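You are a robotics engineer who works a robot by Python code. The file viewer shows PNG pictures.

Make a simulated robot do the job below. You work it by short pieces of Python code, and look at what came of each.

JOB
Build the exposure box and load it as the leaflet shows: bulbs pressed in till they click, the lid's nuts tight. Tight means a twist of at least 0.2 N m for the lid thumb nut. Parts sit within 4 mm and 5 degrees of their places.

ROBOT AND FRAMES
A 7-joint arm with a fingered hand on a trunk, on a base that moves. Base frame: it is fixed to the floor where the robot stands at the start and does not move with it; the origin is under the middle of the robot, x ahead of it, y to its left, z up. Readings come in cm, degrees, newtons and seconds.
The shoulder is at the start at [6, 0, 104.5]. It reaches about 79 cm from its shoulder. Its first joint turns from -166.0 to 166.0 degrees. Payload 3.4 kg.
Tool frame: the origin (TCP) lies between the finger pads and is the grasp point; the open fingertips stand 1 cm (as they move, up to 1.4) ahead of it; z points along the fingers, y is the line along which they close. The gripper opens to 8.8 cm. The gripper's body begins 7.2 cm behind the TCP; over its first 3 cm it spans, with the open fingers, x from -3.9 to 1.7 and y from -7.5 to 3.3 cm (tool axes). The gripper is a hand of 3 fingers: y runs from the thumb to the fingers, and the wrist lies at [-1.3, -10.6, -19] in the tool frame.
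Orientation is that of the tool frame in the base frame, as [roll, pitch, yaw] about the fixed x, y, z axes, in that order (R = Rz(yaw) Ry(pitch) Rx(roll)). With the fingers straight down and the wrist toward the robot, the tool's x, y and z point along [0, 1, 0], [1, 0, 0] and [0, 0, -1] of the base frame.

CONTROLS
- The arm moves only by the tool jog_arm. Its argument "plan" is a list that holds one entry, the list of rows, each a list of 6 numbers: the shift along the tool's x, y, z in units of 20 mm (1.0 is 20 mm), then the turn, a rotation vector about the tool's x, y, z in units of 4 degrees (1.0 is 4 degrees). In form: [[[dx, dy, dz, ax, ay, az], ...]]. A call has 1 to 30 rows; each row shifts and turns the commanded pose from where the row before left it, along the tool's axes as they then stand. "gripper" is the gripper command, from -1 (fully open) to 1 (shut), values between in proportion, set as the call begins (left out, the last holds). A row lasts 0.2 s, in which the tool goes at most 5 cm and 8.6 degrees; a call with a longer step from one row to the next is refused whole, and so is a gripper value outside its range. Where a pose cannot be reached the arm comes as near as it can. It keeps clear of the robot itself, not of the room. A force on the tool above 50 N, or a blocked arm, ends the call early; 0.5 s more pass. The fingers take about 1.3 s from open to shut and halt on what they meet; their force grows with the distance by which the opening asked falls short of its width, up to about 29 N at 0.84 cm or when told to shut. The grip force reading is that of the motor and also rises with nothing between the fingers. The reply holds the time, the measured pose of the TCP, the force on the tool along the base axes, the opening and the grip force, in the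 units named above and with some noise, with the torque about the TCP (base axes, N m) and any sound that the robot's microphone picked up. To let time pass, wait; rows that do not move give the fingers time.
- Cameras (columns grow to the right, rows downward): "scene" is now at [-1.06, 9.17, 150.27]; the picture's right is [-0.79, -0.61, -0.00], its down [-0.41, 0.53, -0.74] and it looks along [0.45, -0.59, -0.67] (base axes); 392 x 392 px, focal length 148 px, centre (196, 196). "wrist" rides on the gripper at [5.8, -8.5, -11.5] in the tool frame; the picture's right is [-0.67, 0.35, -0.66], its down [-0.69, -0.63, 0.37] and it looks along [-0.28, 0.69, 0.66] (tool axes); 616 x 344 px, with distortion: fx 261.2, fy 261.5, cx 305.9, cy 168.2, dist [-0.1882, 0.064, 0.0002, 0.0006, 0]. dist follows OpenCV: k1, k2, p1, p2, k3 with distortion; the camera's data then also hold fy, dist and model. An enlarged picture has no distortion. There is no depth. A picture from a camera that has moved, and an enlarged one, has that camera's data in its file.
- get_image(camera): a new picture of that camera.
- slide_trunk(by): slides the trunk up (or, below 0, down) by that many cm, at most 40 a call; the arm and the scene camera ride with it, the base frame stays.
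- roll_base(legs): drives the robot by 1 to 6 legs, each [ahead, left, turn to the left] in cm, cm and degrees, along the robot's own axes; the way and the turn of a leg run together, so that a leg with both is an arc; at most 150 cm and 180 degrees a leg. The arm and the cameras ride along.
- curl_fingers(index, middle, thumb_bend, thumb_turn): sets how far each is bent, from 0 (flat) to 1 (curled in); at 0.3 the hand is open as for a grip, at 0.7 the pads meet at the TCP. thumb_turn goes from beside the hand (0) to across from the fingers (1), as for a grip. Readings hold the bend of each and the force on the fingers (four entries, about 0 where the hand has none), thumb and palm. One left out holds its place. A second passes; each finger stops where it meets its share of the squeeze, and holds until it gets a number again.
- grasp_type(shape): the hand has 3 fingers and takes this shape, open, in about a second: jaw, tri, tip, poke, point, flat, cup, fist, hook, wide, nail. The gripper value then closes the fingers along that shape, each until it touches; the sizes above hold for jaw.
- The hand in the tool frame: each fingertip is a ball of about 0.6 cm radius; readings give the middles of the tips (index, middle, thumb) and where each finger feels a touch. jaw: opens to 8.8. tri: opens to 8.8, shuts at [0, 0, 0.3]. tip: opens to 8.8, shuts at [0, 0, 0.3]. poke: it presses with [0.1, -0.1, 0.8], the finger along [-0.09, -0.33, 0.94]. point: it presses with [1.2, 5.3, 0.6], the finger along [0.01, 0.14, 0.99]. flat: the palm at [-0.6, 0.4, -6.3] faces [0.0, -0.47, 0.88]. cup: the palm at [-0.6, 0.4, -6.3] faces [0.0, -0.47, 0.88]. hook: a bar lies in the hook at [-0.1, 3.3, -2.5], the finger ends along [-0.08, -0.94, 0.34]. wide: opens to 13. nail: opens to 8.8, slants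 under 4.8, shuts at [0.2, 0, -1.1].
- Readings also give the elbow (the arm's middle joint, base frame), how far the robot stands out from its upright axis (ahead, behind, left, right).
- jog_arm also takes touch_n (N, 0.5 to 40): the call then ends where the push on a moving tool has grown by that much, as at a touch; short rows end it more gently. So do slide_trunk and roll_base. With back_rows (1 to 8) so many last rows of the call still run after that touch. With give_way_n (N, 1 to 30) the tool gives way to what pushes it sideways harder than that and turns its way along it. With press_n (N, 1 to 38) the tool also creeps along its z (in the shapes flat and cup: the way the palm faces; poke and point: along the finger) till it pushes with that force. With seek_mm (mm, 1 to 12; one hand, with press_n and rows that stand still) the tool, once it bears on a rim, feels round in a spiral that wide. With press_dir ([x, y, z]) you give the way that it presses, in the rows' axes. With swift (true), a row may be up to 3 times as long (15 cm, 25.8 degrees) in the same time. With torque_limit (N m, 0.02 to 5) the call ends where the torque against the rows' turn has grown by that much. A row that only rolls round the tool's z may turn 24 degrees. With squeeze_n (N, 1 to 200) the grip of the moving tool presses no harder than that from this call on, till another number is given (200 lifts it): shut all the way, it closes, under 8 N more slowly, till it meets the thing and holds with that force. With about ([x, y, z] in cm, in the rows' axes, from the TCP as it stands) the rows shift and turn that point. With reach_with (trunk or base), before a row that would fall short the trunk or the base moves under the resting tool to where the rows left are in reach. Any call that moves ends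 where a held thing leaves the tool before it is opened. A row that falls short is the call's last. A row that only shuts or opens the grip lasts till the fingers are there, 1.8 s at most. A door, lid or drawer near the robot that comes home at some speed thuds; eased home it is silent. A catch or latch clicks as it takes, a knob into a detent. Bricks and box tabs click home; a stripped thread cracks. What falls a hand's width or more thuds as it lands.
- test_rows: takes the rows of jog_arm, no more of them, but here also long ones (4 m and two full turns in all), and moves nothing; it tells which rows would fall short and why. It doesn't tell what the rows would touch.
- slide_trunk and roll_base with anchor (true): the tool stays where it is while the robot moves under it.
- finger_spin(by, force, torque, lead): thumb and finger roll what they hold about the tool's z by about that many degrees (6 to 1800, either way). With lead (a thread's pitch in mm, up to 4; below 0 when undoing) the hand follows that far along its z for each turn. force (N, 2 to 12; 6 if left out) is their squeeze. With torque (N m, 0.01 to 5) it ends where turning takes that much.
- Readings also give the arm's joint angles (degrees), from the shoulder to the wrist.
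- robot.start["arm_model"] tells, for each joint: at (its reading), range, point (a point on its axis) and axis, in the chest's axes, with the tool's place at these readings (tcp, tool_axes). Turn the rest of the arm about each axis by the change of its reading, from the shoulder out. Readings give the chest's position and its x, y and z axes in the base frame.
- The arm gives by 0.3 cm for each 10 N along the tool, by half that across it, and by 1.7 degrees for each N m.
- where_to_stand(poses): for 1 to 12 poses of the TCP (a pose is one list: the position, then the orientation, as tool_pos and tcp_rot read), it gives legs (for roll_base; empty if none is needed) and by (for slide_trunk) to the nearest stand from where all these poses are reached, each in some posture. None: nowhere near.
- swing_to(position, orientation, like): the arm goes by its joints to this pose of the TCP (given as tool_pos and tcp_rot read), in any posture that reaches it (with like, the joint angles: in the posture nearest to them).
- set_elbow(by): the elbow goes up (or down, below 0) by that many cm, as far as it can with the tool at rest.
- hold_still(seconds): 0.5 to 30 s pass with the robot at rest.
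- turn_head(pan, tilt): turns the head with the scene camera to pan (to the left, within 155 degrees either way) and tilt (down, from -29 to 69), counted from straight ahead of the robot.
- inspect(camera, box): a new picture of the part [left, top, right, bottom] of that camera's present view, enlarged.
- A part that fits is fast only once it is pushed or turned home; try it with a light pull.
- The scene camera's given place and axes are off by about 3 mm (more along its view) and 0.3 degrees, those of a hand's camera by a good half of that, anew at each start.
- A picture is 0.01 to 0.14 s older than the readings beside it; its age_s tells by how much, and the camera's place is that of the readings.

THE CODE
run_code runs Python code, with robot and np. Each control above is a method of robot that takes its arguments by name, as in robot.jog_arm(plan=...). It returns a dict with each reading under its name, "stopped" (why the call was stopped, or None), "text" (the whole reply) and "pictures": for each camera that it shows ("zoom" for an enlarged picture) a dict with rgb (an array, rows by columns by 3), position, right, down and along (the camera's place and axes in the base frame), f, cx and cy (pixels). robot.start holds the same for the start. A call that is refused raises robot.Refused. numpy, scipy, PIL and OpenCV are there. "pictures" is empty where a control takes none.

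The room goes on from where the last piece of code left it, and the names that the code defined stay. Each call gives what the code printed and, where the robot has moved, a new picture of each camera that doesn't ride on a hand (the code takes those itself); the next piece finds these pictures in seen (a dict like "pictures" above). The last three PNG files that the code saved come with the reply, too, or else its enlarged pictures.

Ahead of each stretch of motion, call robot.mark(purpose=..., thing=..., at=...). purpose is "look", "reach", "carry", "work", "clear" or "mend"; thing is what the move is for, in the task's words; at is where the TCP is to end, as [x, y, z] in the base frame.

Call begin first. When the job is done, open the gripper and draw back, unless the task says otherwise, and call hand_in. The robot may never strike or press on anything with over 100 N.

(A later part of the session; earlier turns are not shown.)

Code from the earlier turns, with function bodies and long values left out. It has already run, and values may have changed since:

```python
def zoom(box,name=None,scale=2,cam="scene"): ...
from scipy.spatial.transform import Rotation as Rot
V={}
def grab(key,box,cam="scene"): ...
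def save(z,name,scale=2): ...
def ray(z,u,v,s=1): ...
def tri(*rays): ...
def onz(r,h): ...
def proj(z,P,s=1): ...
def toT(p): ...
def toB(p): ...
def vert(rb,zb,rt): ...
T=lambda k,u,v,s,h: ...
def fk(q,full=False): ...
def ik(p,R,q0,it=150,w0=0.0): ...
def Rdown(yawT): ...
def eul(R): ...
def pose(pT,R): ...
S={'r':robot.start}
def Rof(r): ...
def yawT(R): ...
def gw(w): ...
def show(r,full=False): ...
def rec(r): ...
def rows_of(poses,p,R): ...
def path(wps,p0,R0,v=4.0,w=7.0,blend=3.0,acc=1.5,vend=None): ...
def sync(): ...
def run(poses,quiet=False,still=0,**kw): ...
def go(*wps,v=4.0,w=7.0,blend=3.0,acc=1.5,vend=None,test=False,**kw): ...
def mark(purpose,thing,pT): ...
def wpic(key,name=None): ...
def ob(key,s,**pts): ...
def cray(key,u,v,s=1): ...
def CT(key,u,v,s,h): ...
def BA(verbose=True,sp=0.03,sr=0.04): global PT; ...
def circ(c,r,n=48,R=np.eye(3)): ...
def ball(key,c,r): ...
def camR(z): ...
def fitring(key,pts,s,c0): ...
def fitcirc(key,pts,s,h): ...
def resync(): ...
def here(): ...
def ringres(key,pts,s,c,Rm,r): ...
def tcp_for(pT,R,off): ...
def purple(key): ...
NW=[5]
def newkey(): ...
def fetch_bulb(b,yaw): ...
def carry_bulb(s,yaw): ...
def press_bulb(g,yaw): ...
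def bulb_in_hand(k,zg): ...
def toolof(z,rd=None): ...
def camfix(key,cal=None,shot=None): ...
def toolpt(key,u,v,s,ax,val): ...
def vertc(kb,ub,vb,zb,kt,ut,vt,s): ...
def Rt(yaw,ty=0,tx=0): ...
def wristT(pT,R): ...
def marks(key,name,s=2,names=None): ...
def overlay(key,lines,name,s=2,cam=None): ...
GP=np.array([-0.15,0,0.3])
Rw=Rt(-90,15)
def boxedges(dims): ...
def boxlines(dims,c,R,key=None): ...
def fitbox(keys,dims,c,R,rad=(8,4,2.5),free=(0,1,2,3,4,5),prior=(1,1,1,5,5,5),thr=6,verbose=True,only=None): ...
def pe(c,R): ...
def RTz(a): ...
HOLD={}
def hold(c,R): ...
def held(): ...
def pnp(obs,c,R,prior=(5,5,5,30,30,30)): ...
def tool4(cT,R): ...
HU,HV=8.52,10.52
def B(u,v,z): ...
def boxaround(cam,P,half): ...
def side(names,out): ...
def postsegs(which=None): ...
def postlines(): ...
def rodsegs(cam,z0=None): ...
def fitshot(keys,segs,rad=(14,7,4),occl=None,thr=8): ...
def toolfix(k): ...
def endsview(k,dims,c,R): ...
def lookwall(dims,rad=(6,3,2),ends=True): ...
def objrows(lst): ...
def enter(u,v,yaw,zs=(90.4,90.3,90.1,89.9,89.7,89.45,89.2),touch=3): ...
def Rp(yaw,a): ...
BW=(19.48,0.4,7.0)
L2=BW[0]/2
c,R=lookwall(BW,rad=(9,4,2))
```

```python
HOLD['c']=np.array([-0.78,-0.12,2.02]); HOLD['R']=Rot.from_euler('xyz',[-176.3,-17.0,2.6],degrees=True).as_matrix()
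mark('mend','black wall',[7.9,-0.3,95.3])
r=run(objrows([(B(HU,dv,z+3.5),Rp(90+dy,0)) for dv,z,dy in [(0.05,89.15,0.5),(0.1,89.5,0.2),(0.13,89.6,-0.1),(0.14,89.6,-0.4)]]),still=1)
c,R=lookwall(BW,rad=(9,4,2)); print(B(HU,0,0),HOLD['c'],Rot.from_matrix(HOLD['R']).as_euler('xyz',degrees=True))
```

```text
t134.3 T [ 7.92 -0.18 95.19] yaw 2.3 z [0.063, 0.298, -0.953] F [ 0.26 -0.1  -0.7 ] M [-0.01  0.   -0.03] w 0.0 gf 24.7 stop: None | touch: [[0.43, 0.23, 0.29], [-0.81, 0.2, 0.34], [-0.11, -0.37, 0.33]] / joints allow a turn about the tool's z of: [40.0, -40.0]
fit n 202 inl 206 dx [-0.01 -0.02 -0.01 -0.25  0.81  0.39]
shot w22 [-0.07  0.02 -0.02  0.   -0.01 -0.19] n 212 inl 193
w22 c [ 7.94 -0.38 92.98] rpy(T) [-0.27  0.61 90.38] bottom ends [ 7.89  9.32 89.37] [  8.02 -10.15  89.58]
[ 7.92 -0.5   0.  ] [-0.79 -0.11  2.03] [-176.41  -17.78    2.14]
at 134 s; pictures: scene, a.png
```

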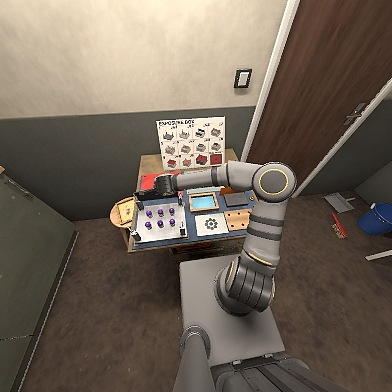

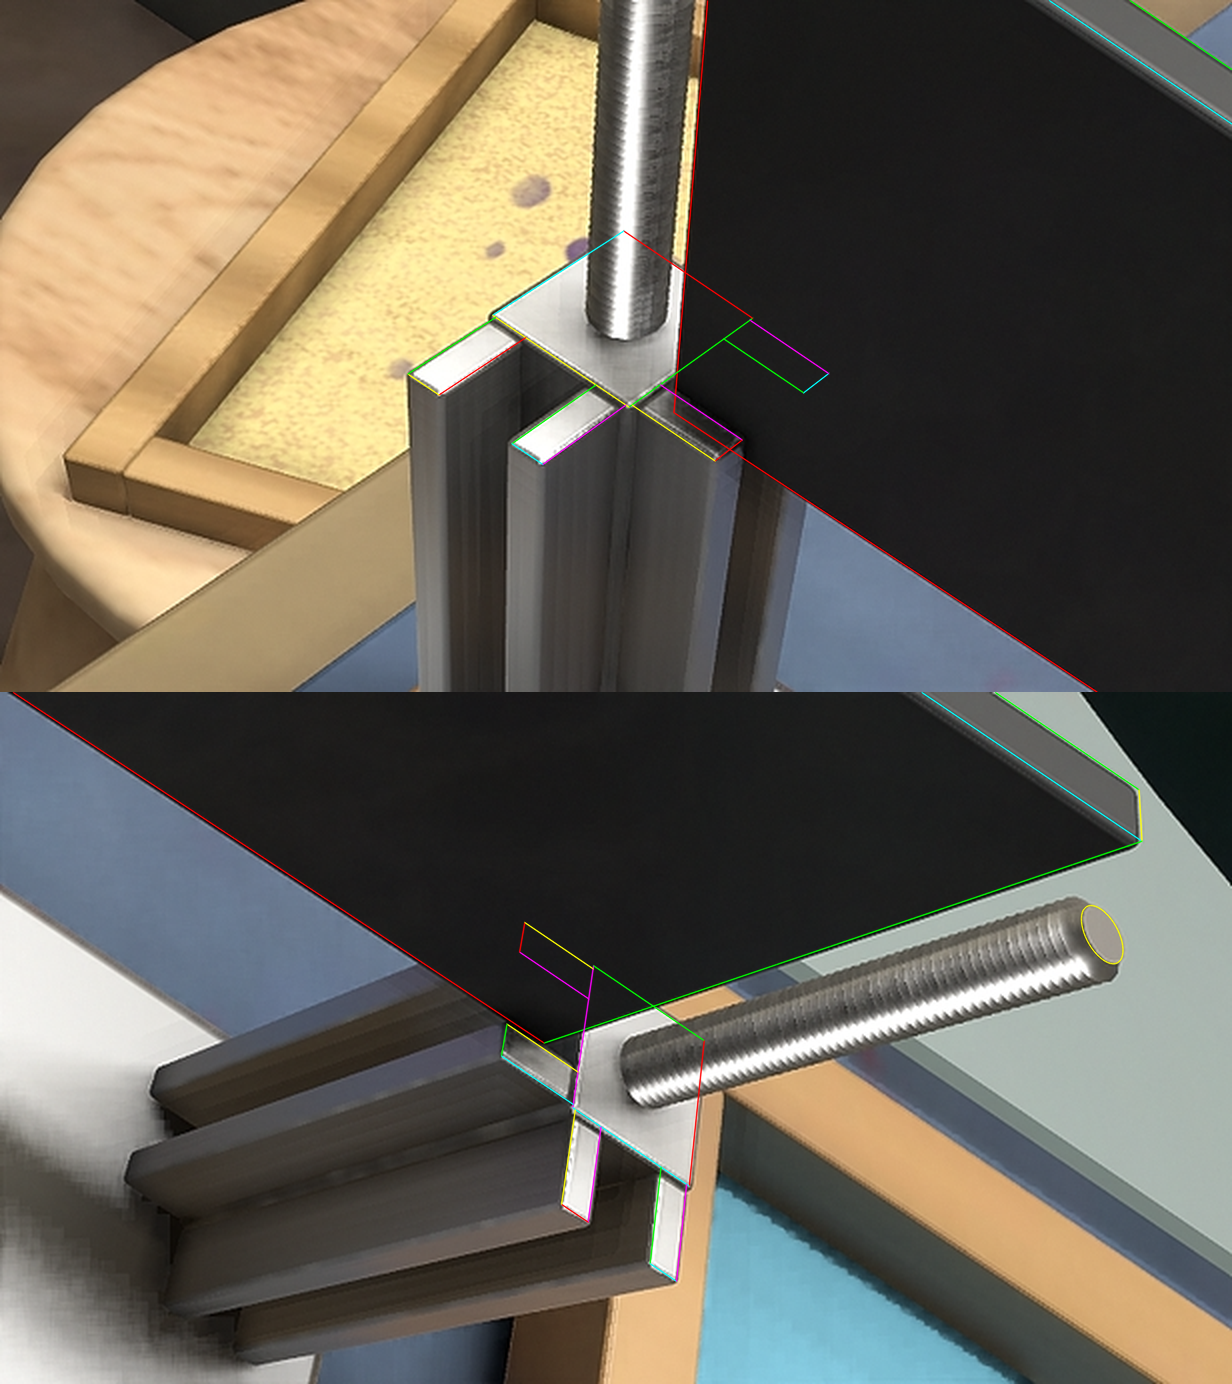

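```python
mark('work','black wall',[7.9,-0.3,88.6])
h=here(); R0=S['R']
def down(dzs,dv=0,du=0,**kw):
    h=here(); R0=S['R']
    return run([(toB(h+[du*min(1,(i+1)/2),dv*min(1,(i+1)/2),-dz]),R0) for i,dz in enumerate(dzs)],**kw)
r=down([0.05,0.2,0.45,0.75,1.1,1.5,2.0,2.5,3.0],dv=-0.09,touch_n=3)
c,R=lookwall(BW,rad=(9,4,2))
```

```text
t136.7 T [ 7.82 -0.39 92.83] yaw 2.3 z [0.065, 0.294, -0.953] F [-0.24 -0.44 -1.9 ] M [-0.03 -0.03  0.03] w 0.0 gf 24.8 stop: stopped in row 9: the force on the tool changed by as much as was asked; the commanded pose now lies on the row's line, as far along as the tool got | touch: [[0.52, 0.19, 0.33], [-0.72, 0.25, 0.28], [0.13, -0.31, 0.32]] / joints allow a turn about the tool's z of: [40.0, -30.0] / stopped in row 9: the force on the tool changed by as much as was asked; the commanded pose now lies on the row's line, as far along as the tool got
fit n 189 inl 184 dx [ 0.01  0.01  0.02 -0.55  0.71 -0.31]
shot w23 [-0.04 -0.06  0.01  0.   -0.01  0.  ] n 202 inl 190
w23 c [ 7.92 -0.47 90.71] rpy(T) [-0.83  1.36 89.95] bottom ends [ 7.98  9.18 86.98] [  7.96 -10.29  87.44]
at 137 s; pictures: scene, a.png
```

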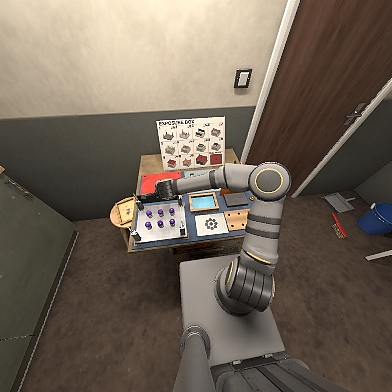

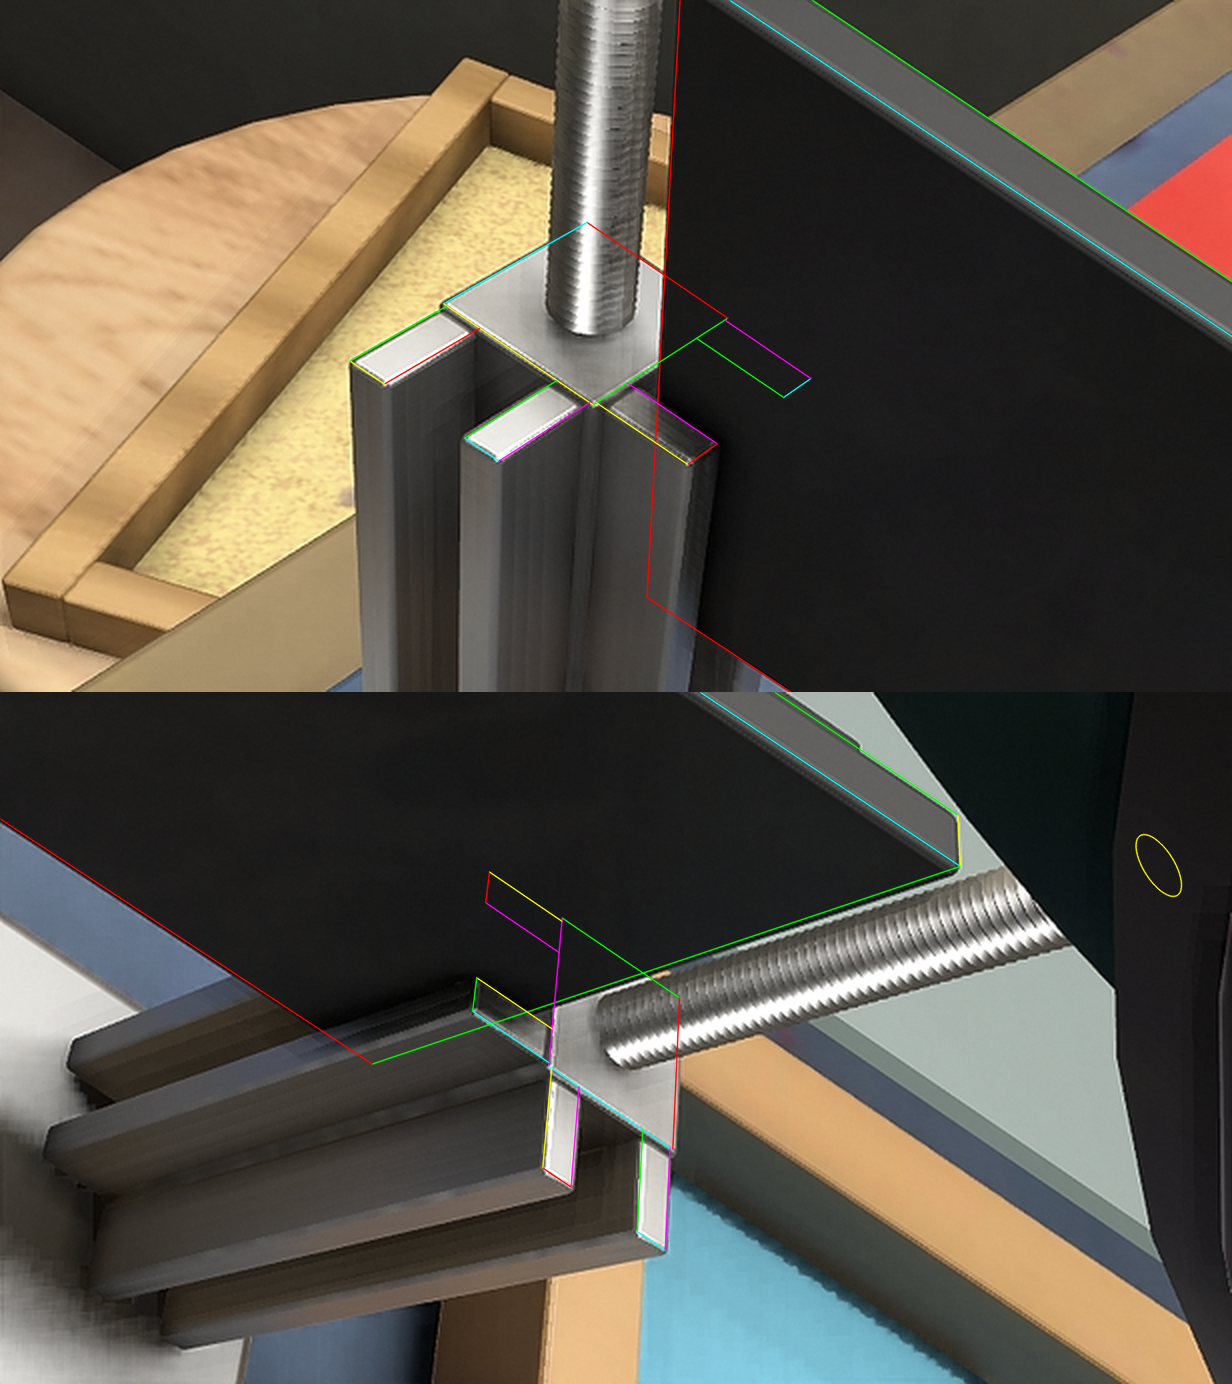

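```python
r=run(objrows([(B(HU,0.06,z+3.5),Rp(90,a)) for z,a in [(87.15,0.6),(86.9,0),(86.5,0),(86.0,0),(85.5,0),(85.0,0),(84.5,0),(84.0,0),(83.6,0),(83.3,0),(83.05,0),(82.85,0)]]),touch_n=12)
c,R=lookwall(BW,rad=(9,4,2))
```

```text
t139.6 T [ 7.93 -0.44 88.55] yaw 2.8 z [0.044, 0.316, -0.948] F [-0.75  0.21 -0.5 ] M [-0.01 -0.02  0.01] w 0.0 gf 25.2 stop: None | touch: [[0.56, 0.21, 0.29], [-1.05, 0.17, 0.26], [0.06, -0.3, 0.3]] / joints allow a turn about the tool's z of: [40.0, -110.0]
fit n 183 inl 170 dx [-0.08 -0.29 -0.4   1.48  0.14 -0.59]
shot w24 [-0.05 -0.09 -0.04  0.   -0.   -0.  ] n 165 inl 155
w24 c [ 8.24 -0.56 86.05] rpy(T) [ 1.58  0.32 89.89] bottom ends [ 8.16  9.16 82.5 ] [  8.13 -10.32  82.61]
at 140 s; pictures: scene, a.png
```

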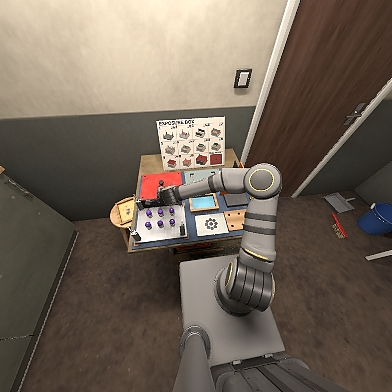

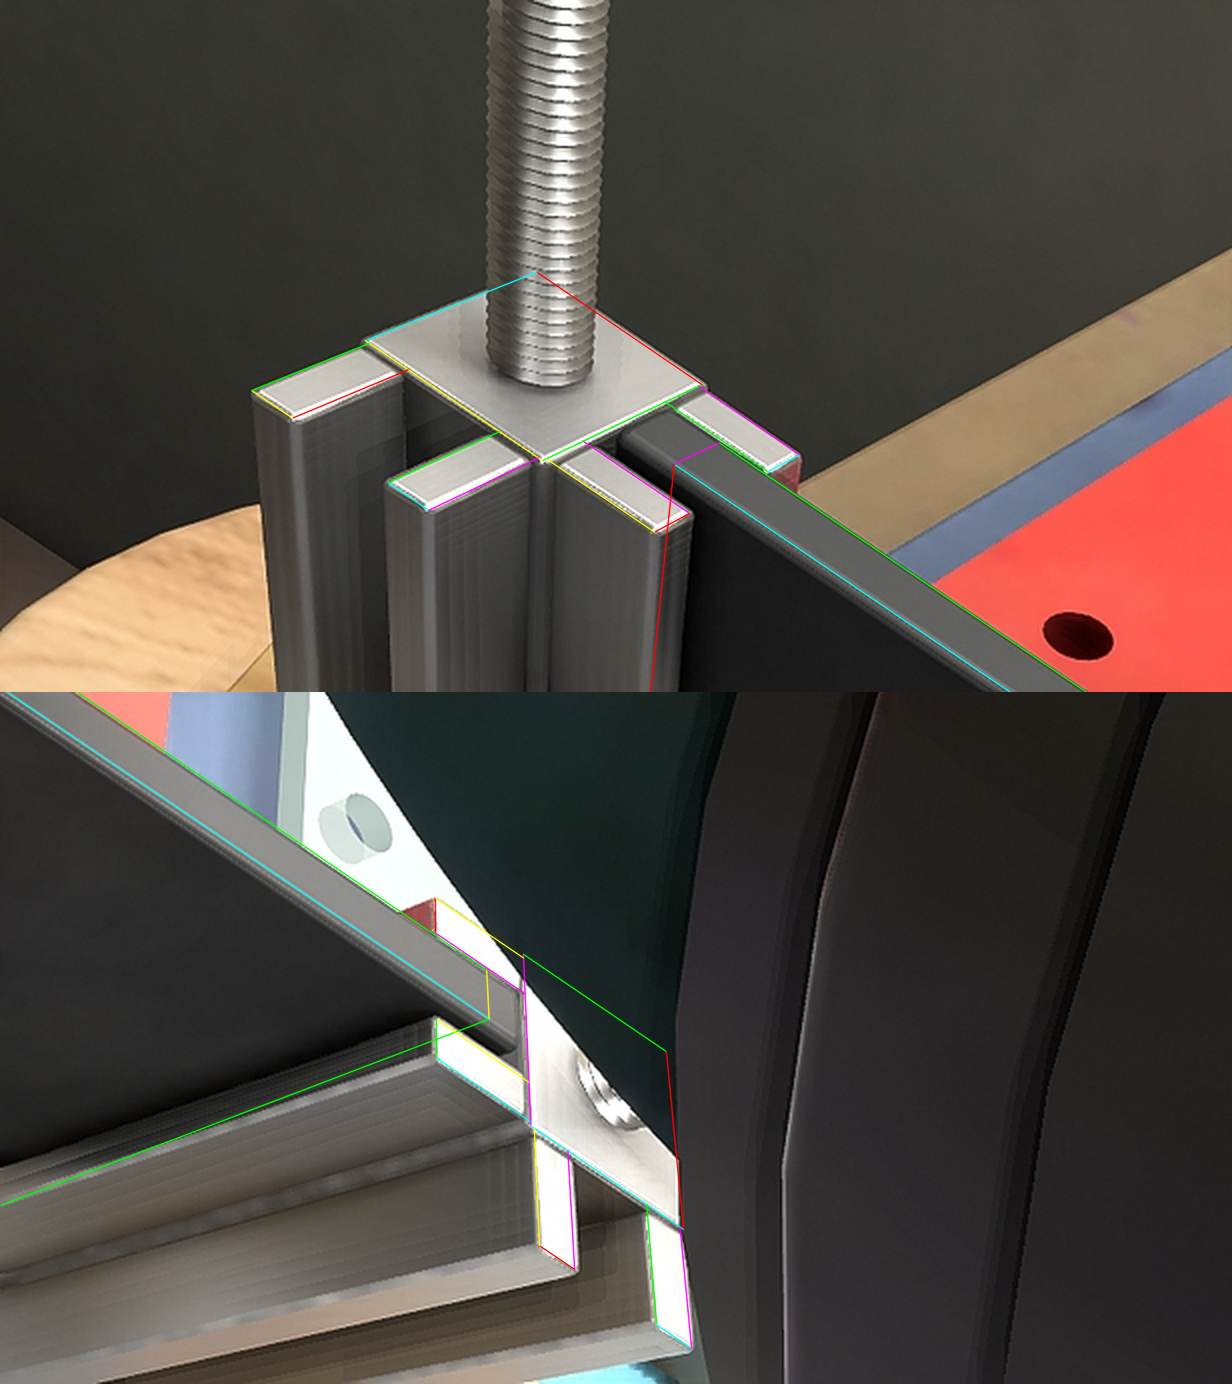

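```python
BW=(19.48,0.44,7.0); OW=(15.48,0.44,7.0)
h=here(); R0=S['R']
mark('clear','black wall',h+[0,0,8])
run([],still=1,gripper=gw(1.5),quiet=True)
g=tcp_for([24.76,-48.03,86.4],Rw,GP)+[0,0.1,0]
mark('reach','black wall',g)
wp=[(h+[0,0,8],R0),([14,-14,99.5],Rt(-25,15)),([23.5,-42,97],Rt(-85,15)),(g+[0,0,6],Rw),(g+[0,0,3.2],Rw)]
go(*wp,test=True)
r=go(*wp,blend=3); print(resync()-g,r['fingertips'],r['joint angles'])
wpic('w25'); z=grab('w25_z',[130,90,420,344],'wrist')
c,R=fitbox(['w25_z'],BW,toB([24.76,-48.03,84.25]),RTz(0),free=(0,1,2,5),rad=(4,2)); print(pe(c,R))
c2,R2=fitbox(['w25_z'],OW,toB([24.75,-51.2,84.25]),RTz(0),free=(0,1,5),rad=(4,2),only=lambda k,P:(P[:,2]>2)&(P[:,0]>2)); print(pe(c2,R2))
overlay('w25_z',boxlines(BW,c,R,'w25_z')+boxlines(OW,c2,R2,'w25_z'),'a.png')
z=grab('s25_box',[130,168,194,246]); save(z,'b.png',3)
```

```text
20 every row is in reach
fingertips at the last pose, as now bent (base frame): [[59.2, -62.5, 89.6], [58.0, -61.9, 89.3], [59.9, -59.7, 89.6]]
t145.9 T [ 24.68 -48.01  89.8 ] yaw -90.3 z [0.261, 0.003, -0.965] F [-0.14 -0.17 -0.3 ] M [0.   0.   0.01] w 1.5 gf 0.1 stop: None | joints allow a turn about the tool's z of: [20.0, -70.0]
[-0.19 -0.11  3.06] [[0.53, 1.39, 0.38], [-0.93, 1.34, 0.34], [0.03, -1.44, 0.21]] [-143.3, -67.0, -124.4, 57.2, -91.7, 73.5, 115.1]
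fit n 185 inl 189 dx [-0.   -0.02 -0.02  0.    0.    0.16]
c [ 24.76 -48.05  84.23] rpy(T) [0.   0.   0.16]
fit n 31 inl 37 dx [0.02 0.05 0.   0.   0.   0.17]
c [ 24.77 -51.15  84.25] rpy(T) [0.   0.   0.17]
at 146 s; pictures: scene, a.png, b.png
```

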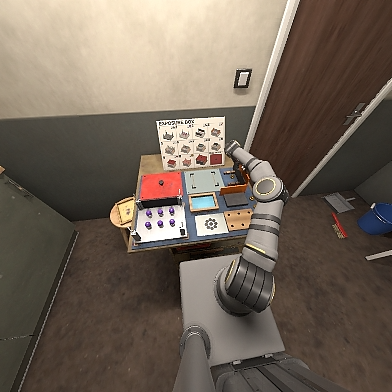

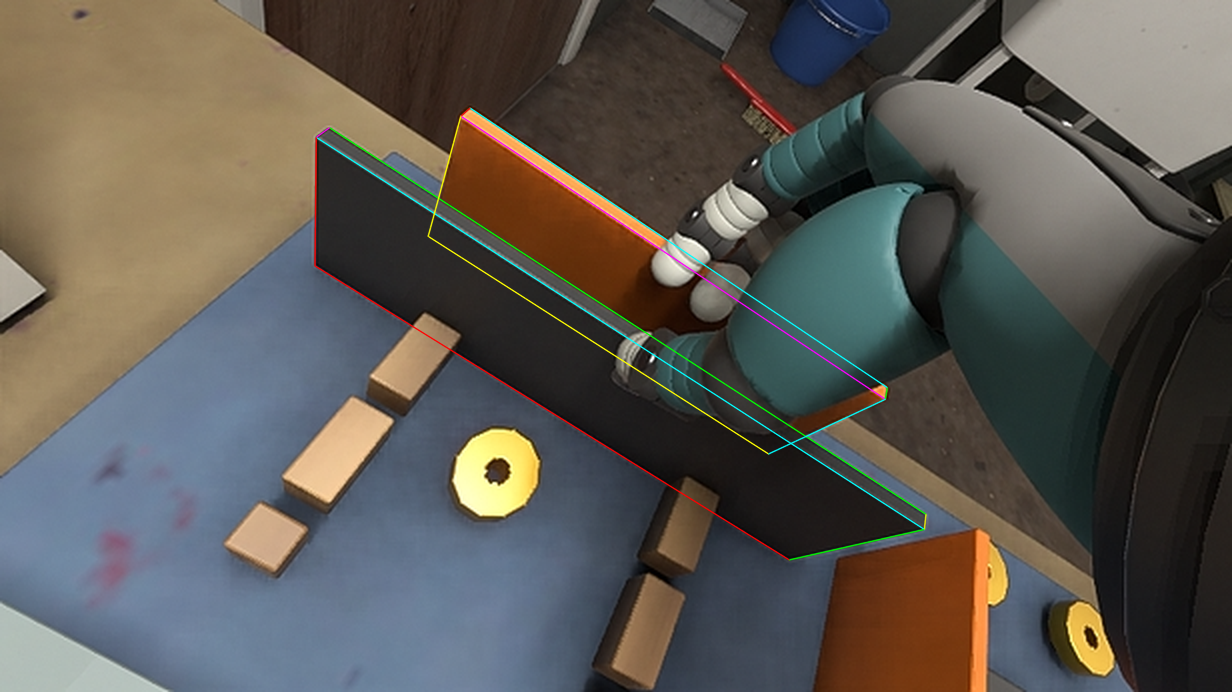

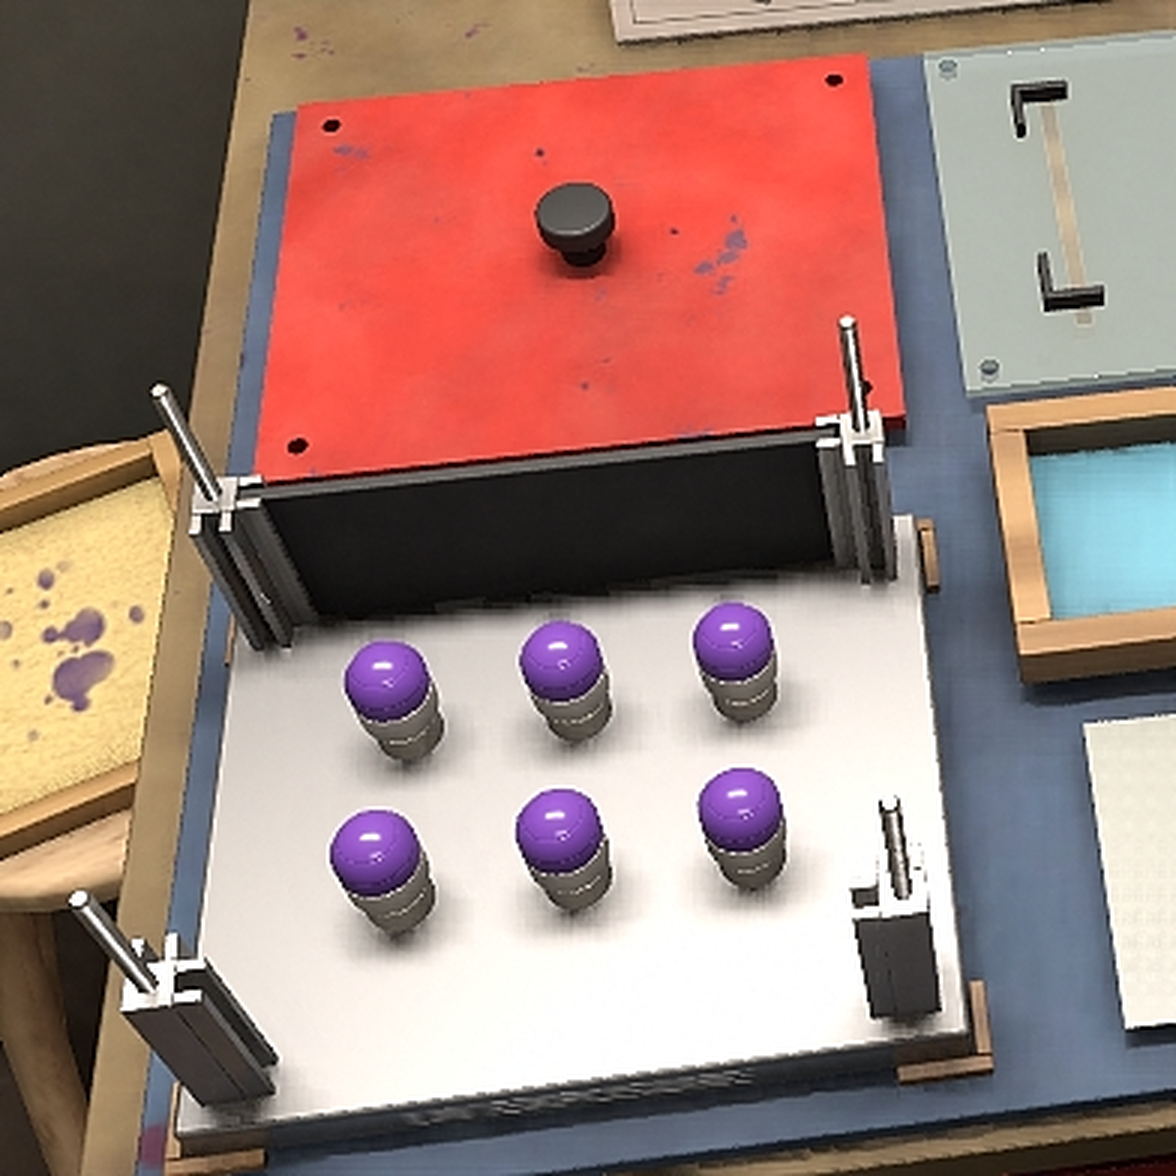

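```python
ob('w25_z',2,n4=(497,471))
g=tcp_for([24.76,-48.05,86.3],Rw,GP)+[0,0.25,0]
r=go((g,Rw),v=1.5,touch_n=3); print(resync()-g); assert not r['stopped']
r=run([],still=1,gripper=1,squeeze_n=25); print(r['fingertips'],r['finger forces']); resync(); hold(c,R)
mark('carry','black wall',[-9.1,-0.4,88.6])
h=here()
wp=[(h+[0,0,11.5],Rw),tool4([10,-28,102],RTz(40)),tool4(B(-HU,0,100.8),RTz(88))]
go(*wp,test=True)
r=go(*wp,blend=2.5); print(r['fingertips'],r['finger forces'],r['joint angles'])
resync(); wpic('w26'); z=grab('w26_z',[130,90,420,344],'wrist'); save(z,'a.png'); NW[0]=26
```

```text
t147.9 T [ 24.72 -47.8   87.2 ] yaw -89.9 z [0.261, -0.003, -0.965] F [1.72 2.75 0.3 ] M [-0.03  0.04 -0.03] w 1.49 gf 0.2 stop: stopped in row 3: the force on the tool changed by as much as was asked; the commanded pose now lies on the row's line, as far along as the tool got | touch: [-, [-0.96, 3.52, -1.16], -] / joints allow a turn about the tool's z of: [20.0, -70.0] / stopped in row 3: the force on the tool changed by as much as was asked; the commanded pose now lies on the row's line, as far along as the tool got
[-0.1   0.01  0.51]
Traceback (most recent call last):
  File "code59", line 3, in <module>
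    r=go((g,Rw),v=1.5,touch_n=3); print(resync()-g); assert not r['stopped']
                                                            ^^^^^^^^^^^^^^^^
AssertionError
at 148 s; pictures: scene
```

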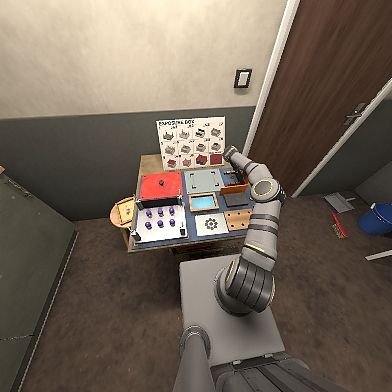

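```python
wpic('w26'); z=grab('w26_z',[130,90,420,344],'wrist'); NW[0]=26
overlay('w26_z',boxlines(BW,c,R,'w26_z')+boxlines(OW,c2,R2,'w26_z'),'a.png')
z=grab('s26_walls',[215,155,255,195]); save(z,'b.png',3); print(S['r']['fingertips'],S['r']['finger forces'])
```

```text
[[0.53, 1.39, 0.38], [-0.85, 1.19, 0.33], [0.03, -1.44, 0.21]] [0.0, 2.7, 0.0, 0.1, 0.1, 0.0]
at 148 s; pictures: a.png, b.png
```

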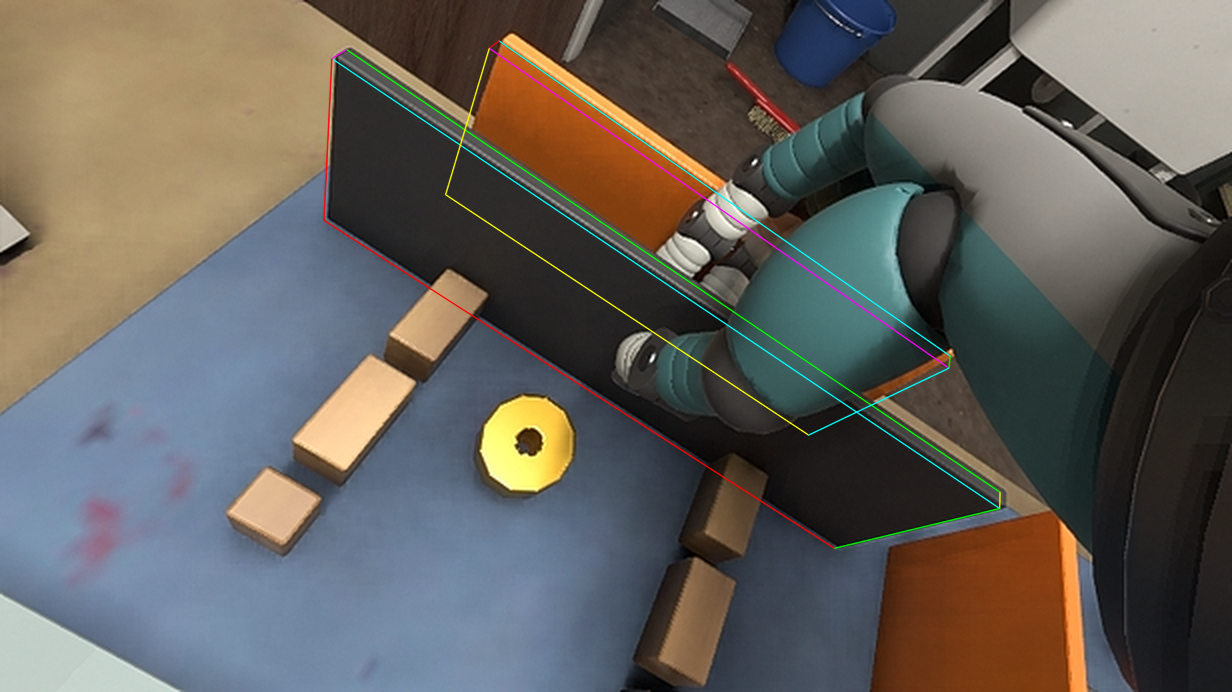

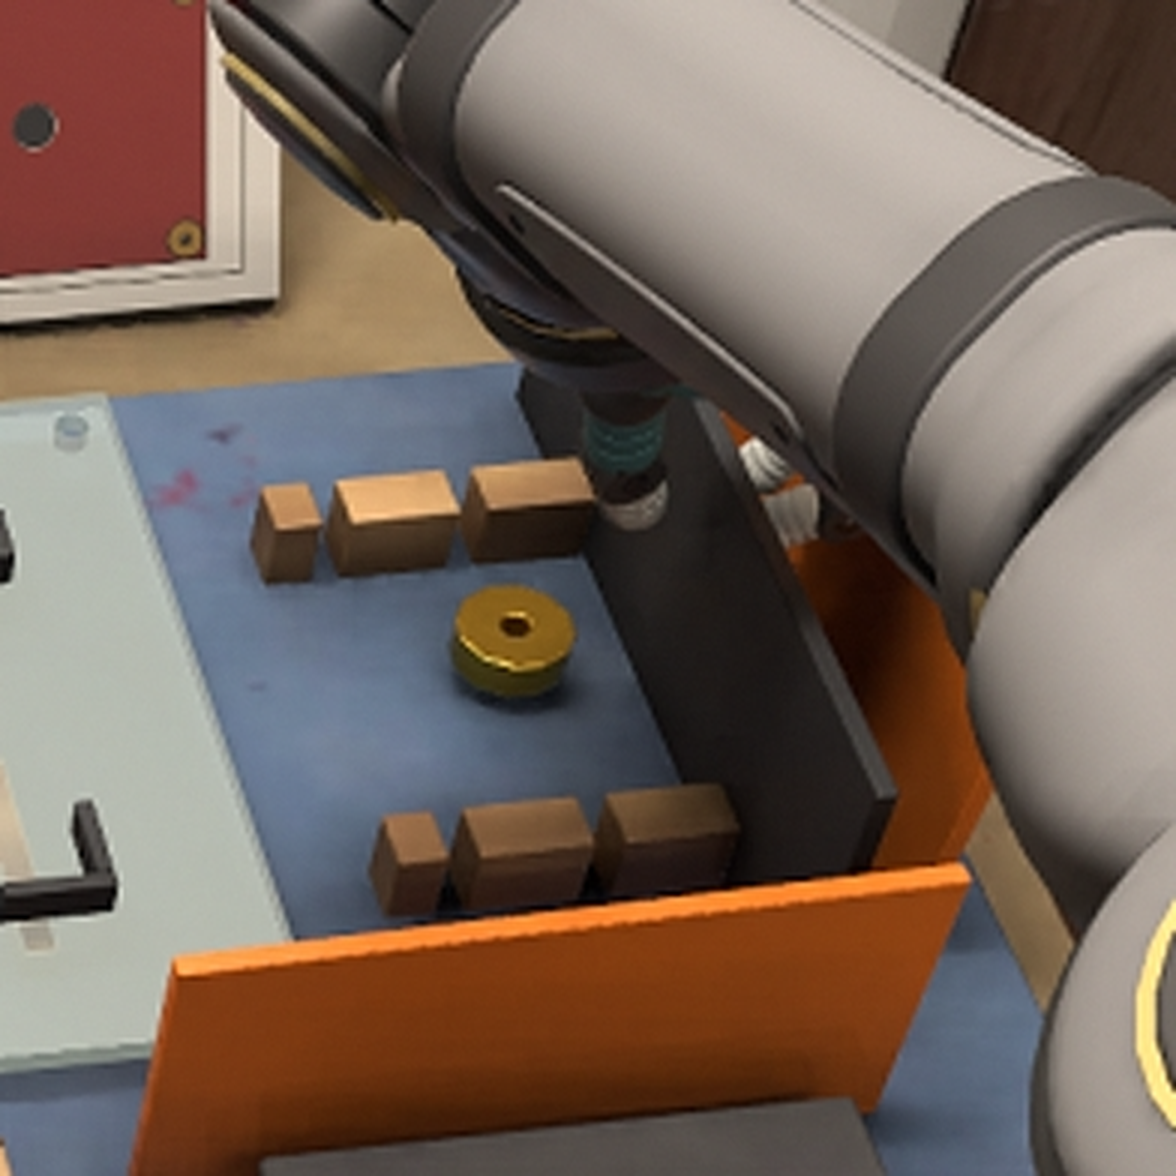

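```python
r=run([],still=1,gripper=1,squeeze_n=25); print(r['fingertips'],r['finger forces']); resync(); hold(c,R)
mark('carry','black wall',[-9.1,-0.4,89.1])
h=here()
wp=[(h+[0,0,11.5],Rw),tool4([10,-28,102],RTz(40)),tool4(B(-HU,0,100.8),RTz(88))]
go(*wp,test=True)
r=go(*wp,blend=2.5); print(r['fingertips'],r['finger forces'],r['joint angles'])
resync(); wpic('w27'); z=grab('w27_z',[130,90,420,344],'wrist'); NW[0]=27
c,R=fitbox(['w27_z'],BW,*held(),rad=(20,10,5,2)); print(pe(c,R)); overlay('w27_z',boxlines(BW,c,R,'w27_z')+postlines(),'a.png')
```

```text
t150.2 T [ 24.76 -47.75  87.1 ] yaw -89.7 z [0.261, -0.003, -0.965] F [ 1.05 -1.83  0.  ] M [-0.06 -0.02 -0.02] w 0.01 gf 25.1 stop: None | mean force: [-0.03, -0.29, 0.16] / touch: [[0.53, 0.24, 0.3], [-1.05, 0.18, 0.34], [-0.06, -0.36, 0.22]] / joints allow a turn about the tool's z of: [20.0, -70.0]
[[0.49, 0.5, 0.32], [-0.98, 0.48, 0.25], [0.0, -0.69, 0.18]] [16.6, 8.2, 0.0, 0.1, 23.3, 0.0]
20 every row is in reach
fingertips at the last pose, as now bent (base frame): [[48.7, -3.5, 103.7], [48.2, -4.8, 103.3], [47.5, -3.5, 103.7]]
t155.4 T [ -9.14  -0.51 103.89] yaw -2.1 z [0.012, 0.267, -0.964] F [-0.18 -0.08 -1.2 ] M [ 0.    0.01 -0.02] w 0.01 gf 25.3 stop: None | touch: [[0.44, 0.13, 0.27], [-0.8, 0.23, 0.28], [-0.17, -0.33, 0.18]] / joints allow a turn about the tool's z of: [150.0, -190.0]
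[[0.49, 0.5, 0.32], [-0.89, 0.49, 0.23], [-0.08, -0.72, 0.26]] [15.1, 9.0, 0.0, 0.1, 23.9, 0.1] [-115.2, -30.8, -47.1, 130.3, -64.2, 59.5, 104.3]
fit n 197 inl 199 dx [-0.17  0.39  0.11  3.18  1.13  0.82]
c [ -9.33  -0.66 101.17] rpy(T) [ 3.33  0.78 88.64]
at 155 s; pictures: scene, a.png
```

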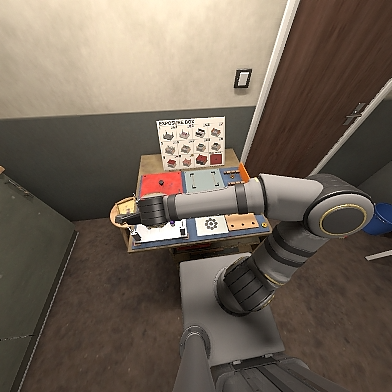

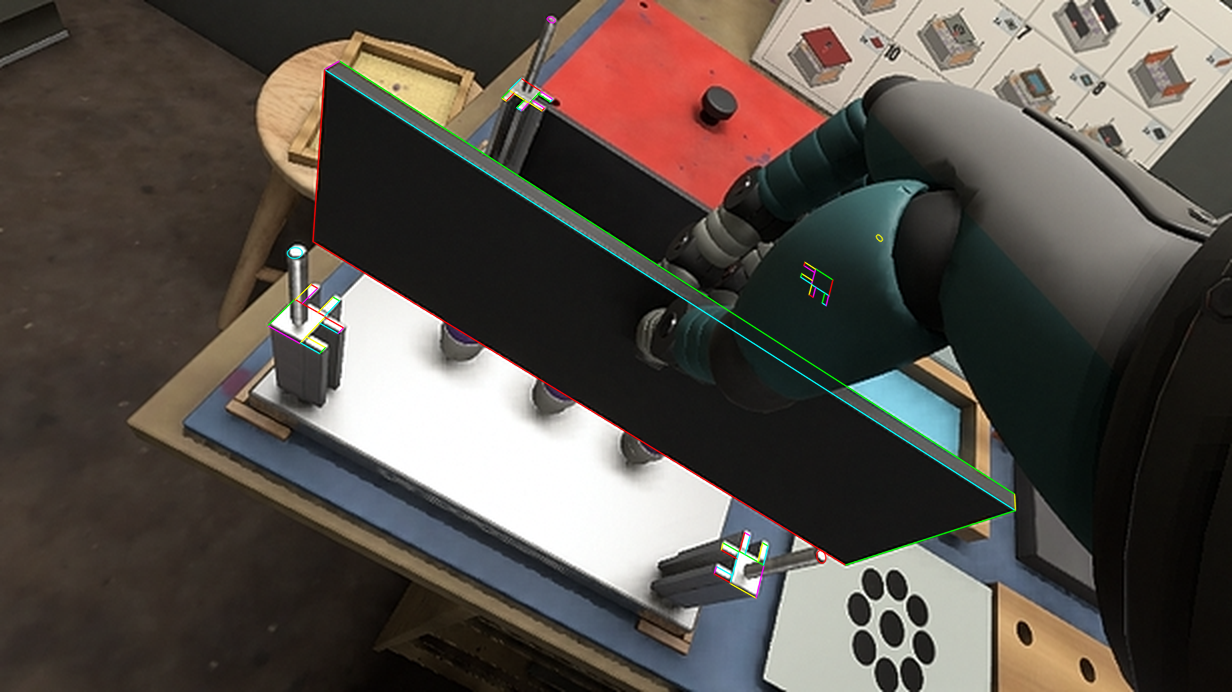

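```python
hold(c,R)
r=go(tool4(B(-HU,0,99.5),Rp(90,0)),tool4(B(-HU,0,93.95),Rp(90,0)),v=2.0,blend=0.5,vend=0.5); print(r['fingertips'])
c,R=lookwall(BW,rad=(9,4,2)); print(B(-HU,0,0),HOLD['c'],Rot.from_matrix(HOLD['R']).as_euler('xyz',degrees=True))
```

```text
t157.1 T [-9.05 -0.5  96.75] yaw -0.8 z [0.059, 0.279, -0.959] F [-0.94  0.12  0.1 ] M [ 0.01  0.02 -0.03] w 0.01 gf 24.7 stop: None | touch: [[0.3, 0.12, 0.32], [-1.22, 0.19, 0.34], [-0.2, -0.43, 0.2]] / joints allow a turn about the tool's z of: [170.0, -20.0]
[[0.5, 0.28, 0.33], [-1.24, 0.49, 0.33], [-0.29, -0.73, 0.18]]
fit n 125 inl 111 dx [ -1.58   1.09   1.55  -1.02 -12.36  12.62]
shot w28 [-0.05  0.09 -0.01 -0.01 -0.    0.  ] n 120 inl 115
w28 c [-10.21  -2.17  95.47] rpy(T) [ -2.18 -12.04 102.83] bottom ends [-12.36   7.86  94.08] [ -8.13 -10.72  90.02]
[-9.12 -0.54  0.  ] [-1.94 -1.13  0.6 ] [-175.35   -2.98  -12.66]
at 157 s; pictures: scene, a.png
```

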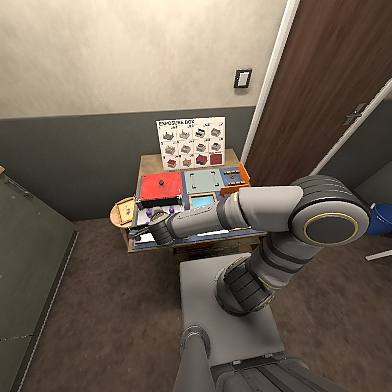

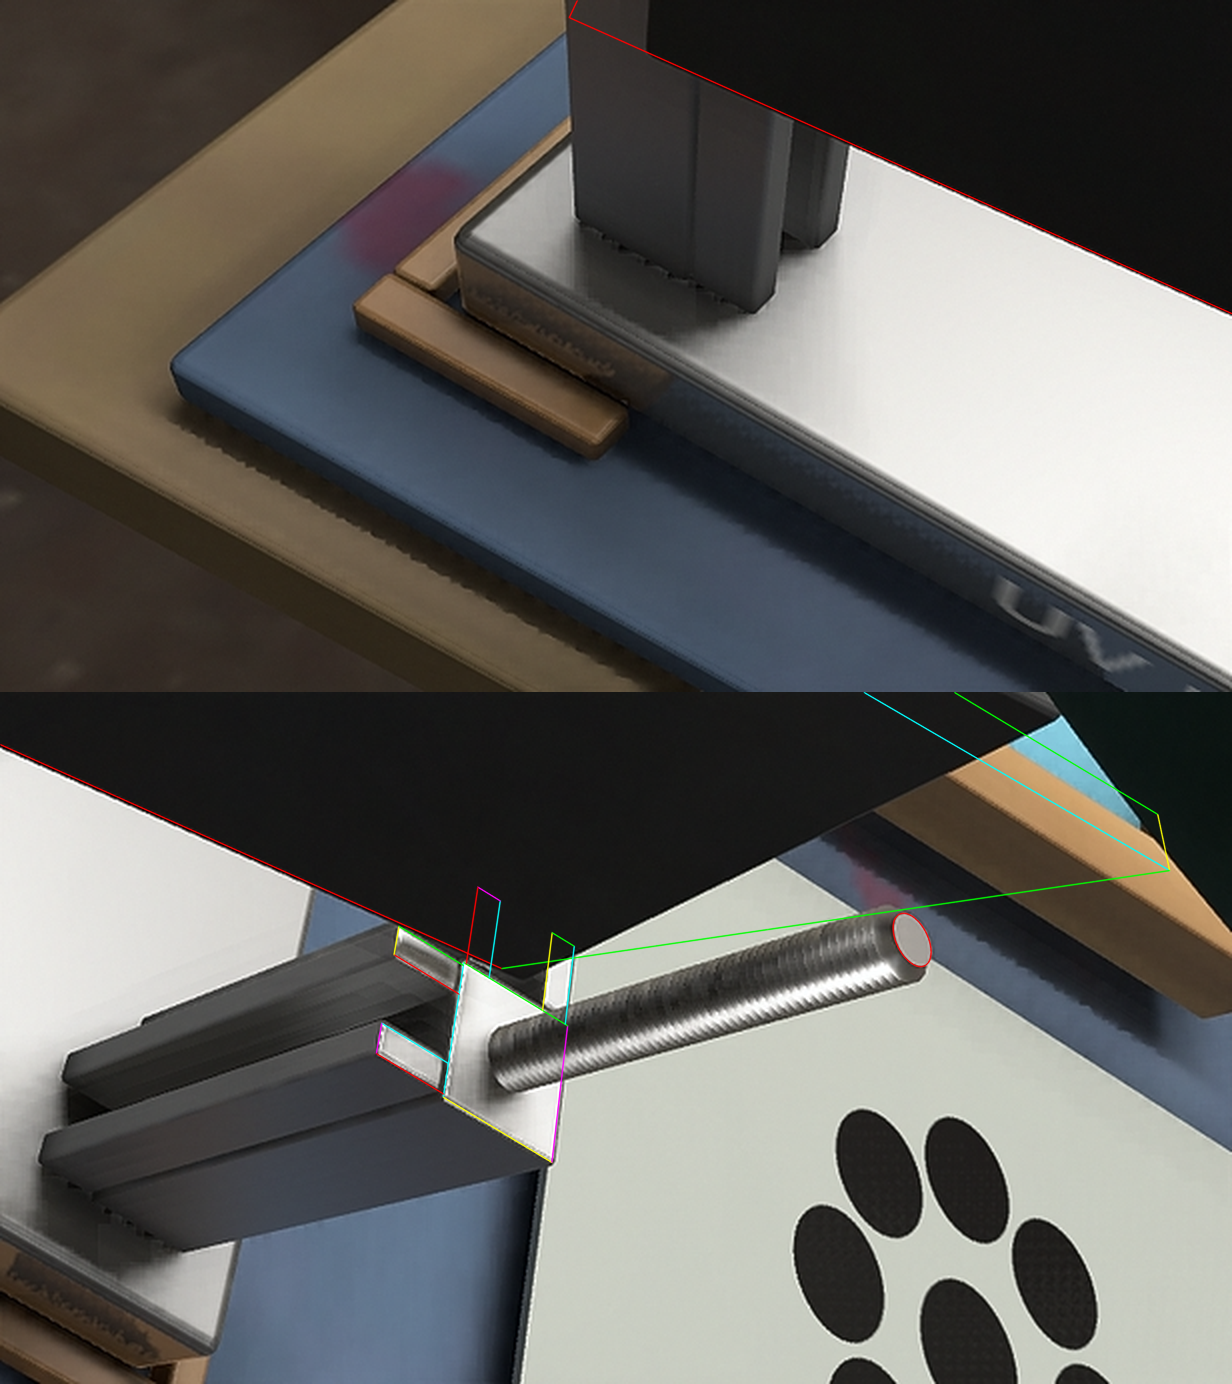

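```python
save(V['w28_z'],'a.png'); z=grab('s28_z',[120,190,200,260]); save(z,'b.png',3); print(S['r']['text'])
```

```text
time: 157.1
tool_pos: [48.25, -3.87, 96.75]
tcp_rot: [176.6, -16.2, 65.7]
contact_force: [-0.8, 0.5, 0.1]
ft_torque: [0.02, 0.01, -0.03]
grip_width: 0.01
gripper_force: 24.7
shape: jaw
bend: [0.7, 0.7, 0.68, 1.0]
finger forces: [15.1, 10.8, 0.1, 0.0, 25.8, 0.0]
fingertips: [[0.5, 0.28, 0.33], [-1.24, 0.49, 0.33], [-0.29, -0.73, 0.18]]
touch: [[0.3, 0.12, 0.32], [-1.22, 0.19, 0.34], [-0.2, -0.43, 0.2]]
joint angles: [-114.1, -21.6, -52.5, 140.7, -77.0, 44.2, 120.6]
elbow: [17.32, -25.42, 129.12]
joints allow a turn about the tool's z of: [170.0, -20.0]
trunk travel left (down, up): [-51.7, 7.3]
robot x, y, heading: [9.34, -15.25, -24.4]
stands out: [34.8, 26.8, 30.7, 28.1]
chest position: [9.01, -15.42, 104.24]
chest axes: [[0.9123, -0.4095, 0.0006], [0.4095, 0.9123, -0.0008], [-0.0002, 0.0009, 1.0]]
head pan, tilt: [-8.0, 52.0]
at 157 s; pictures: a.png, b.png
```

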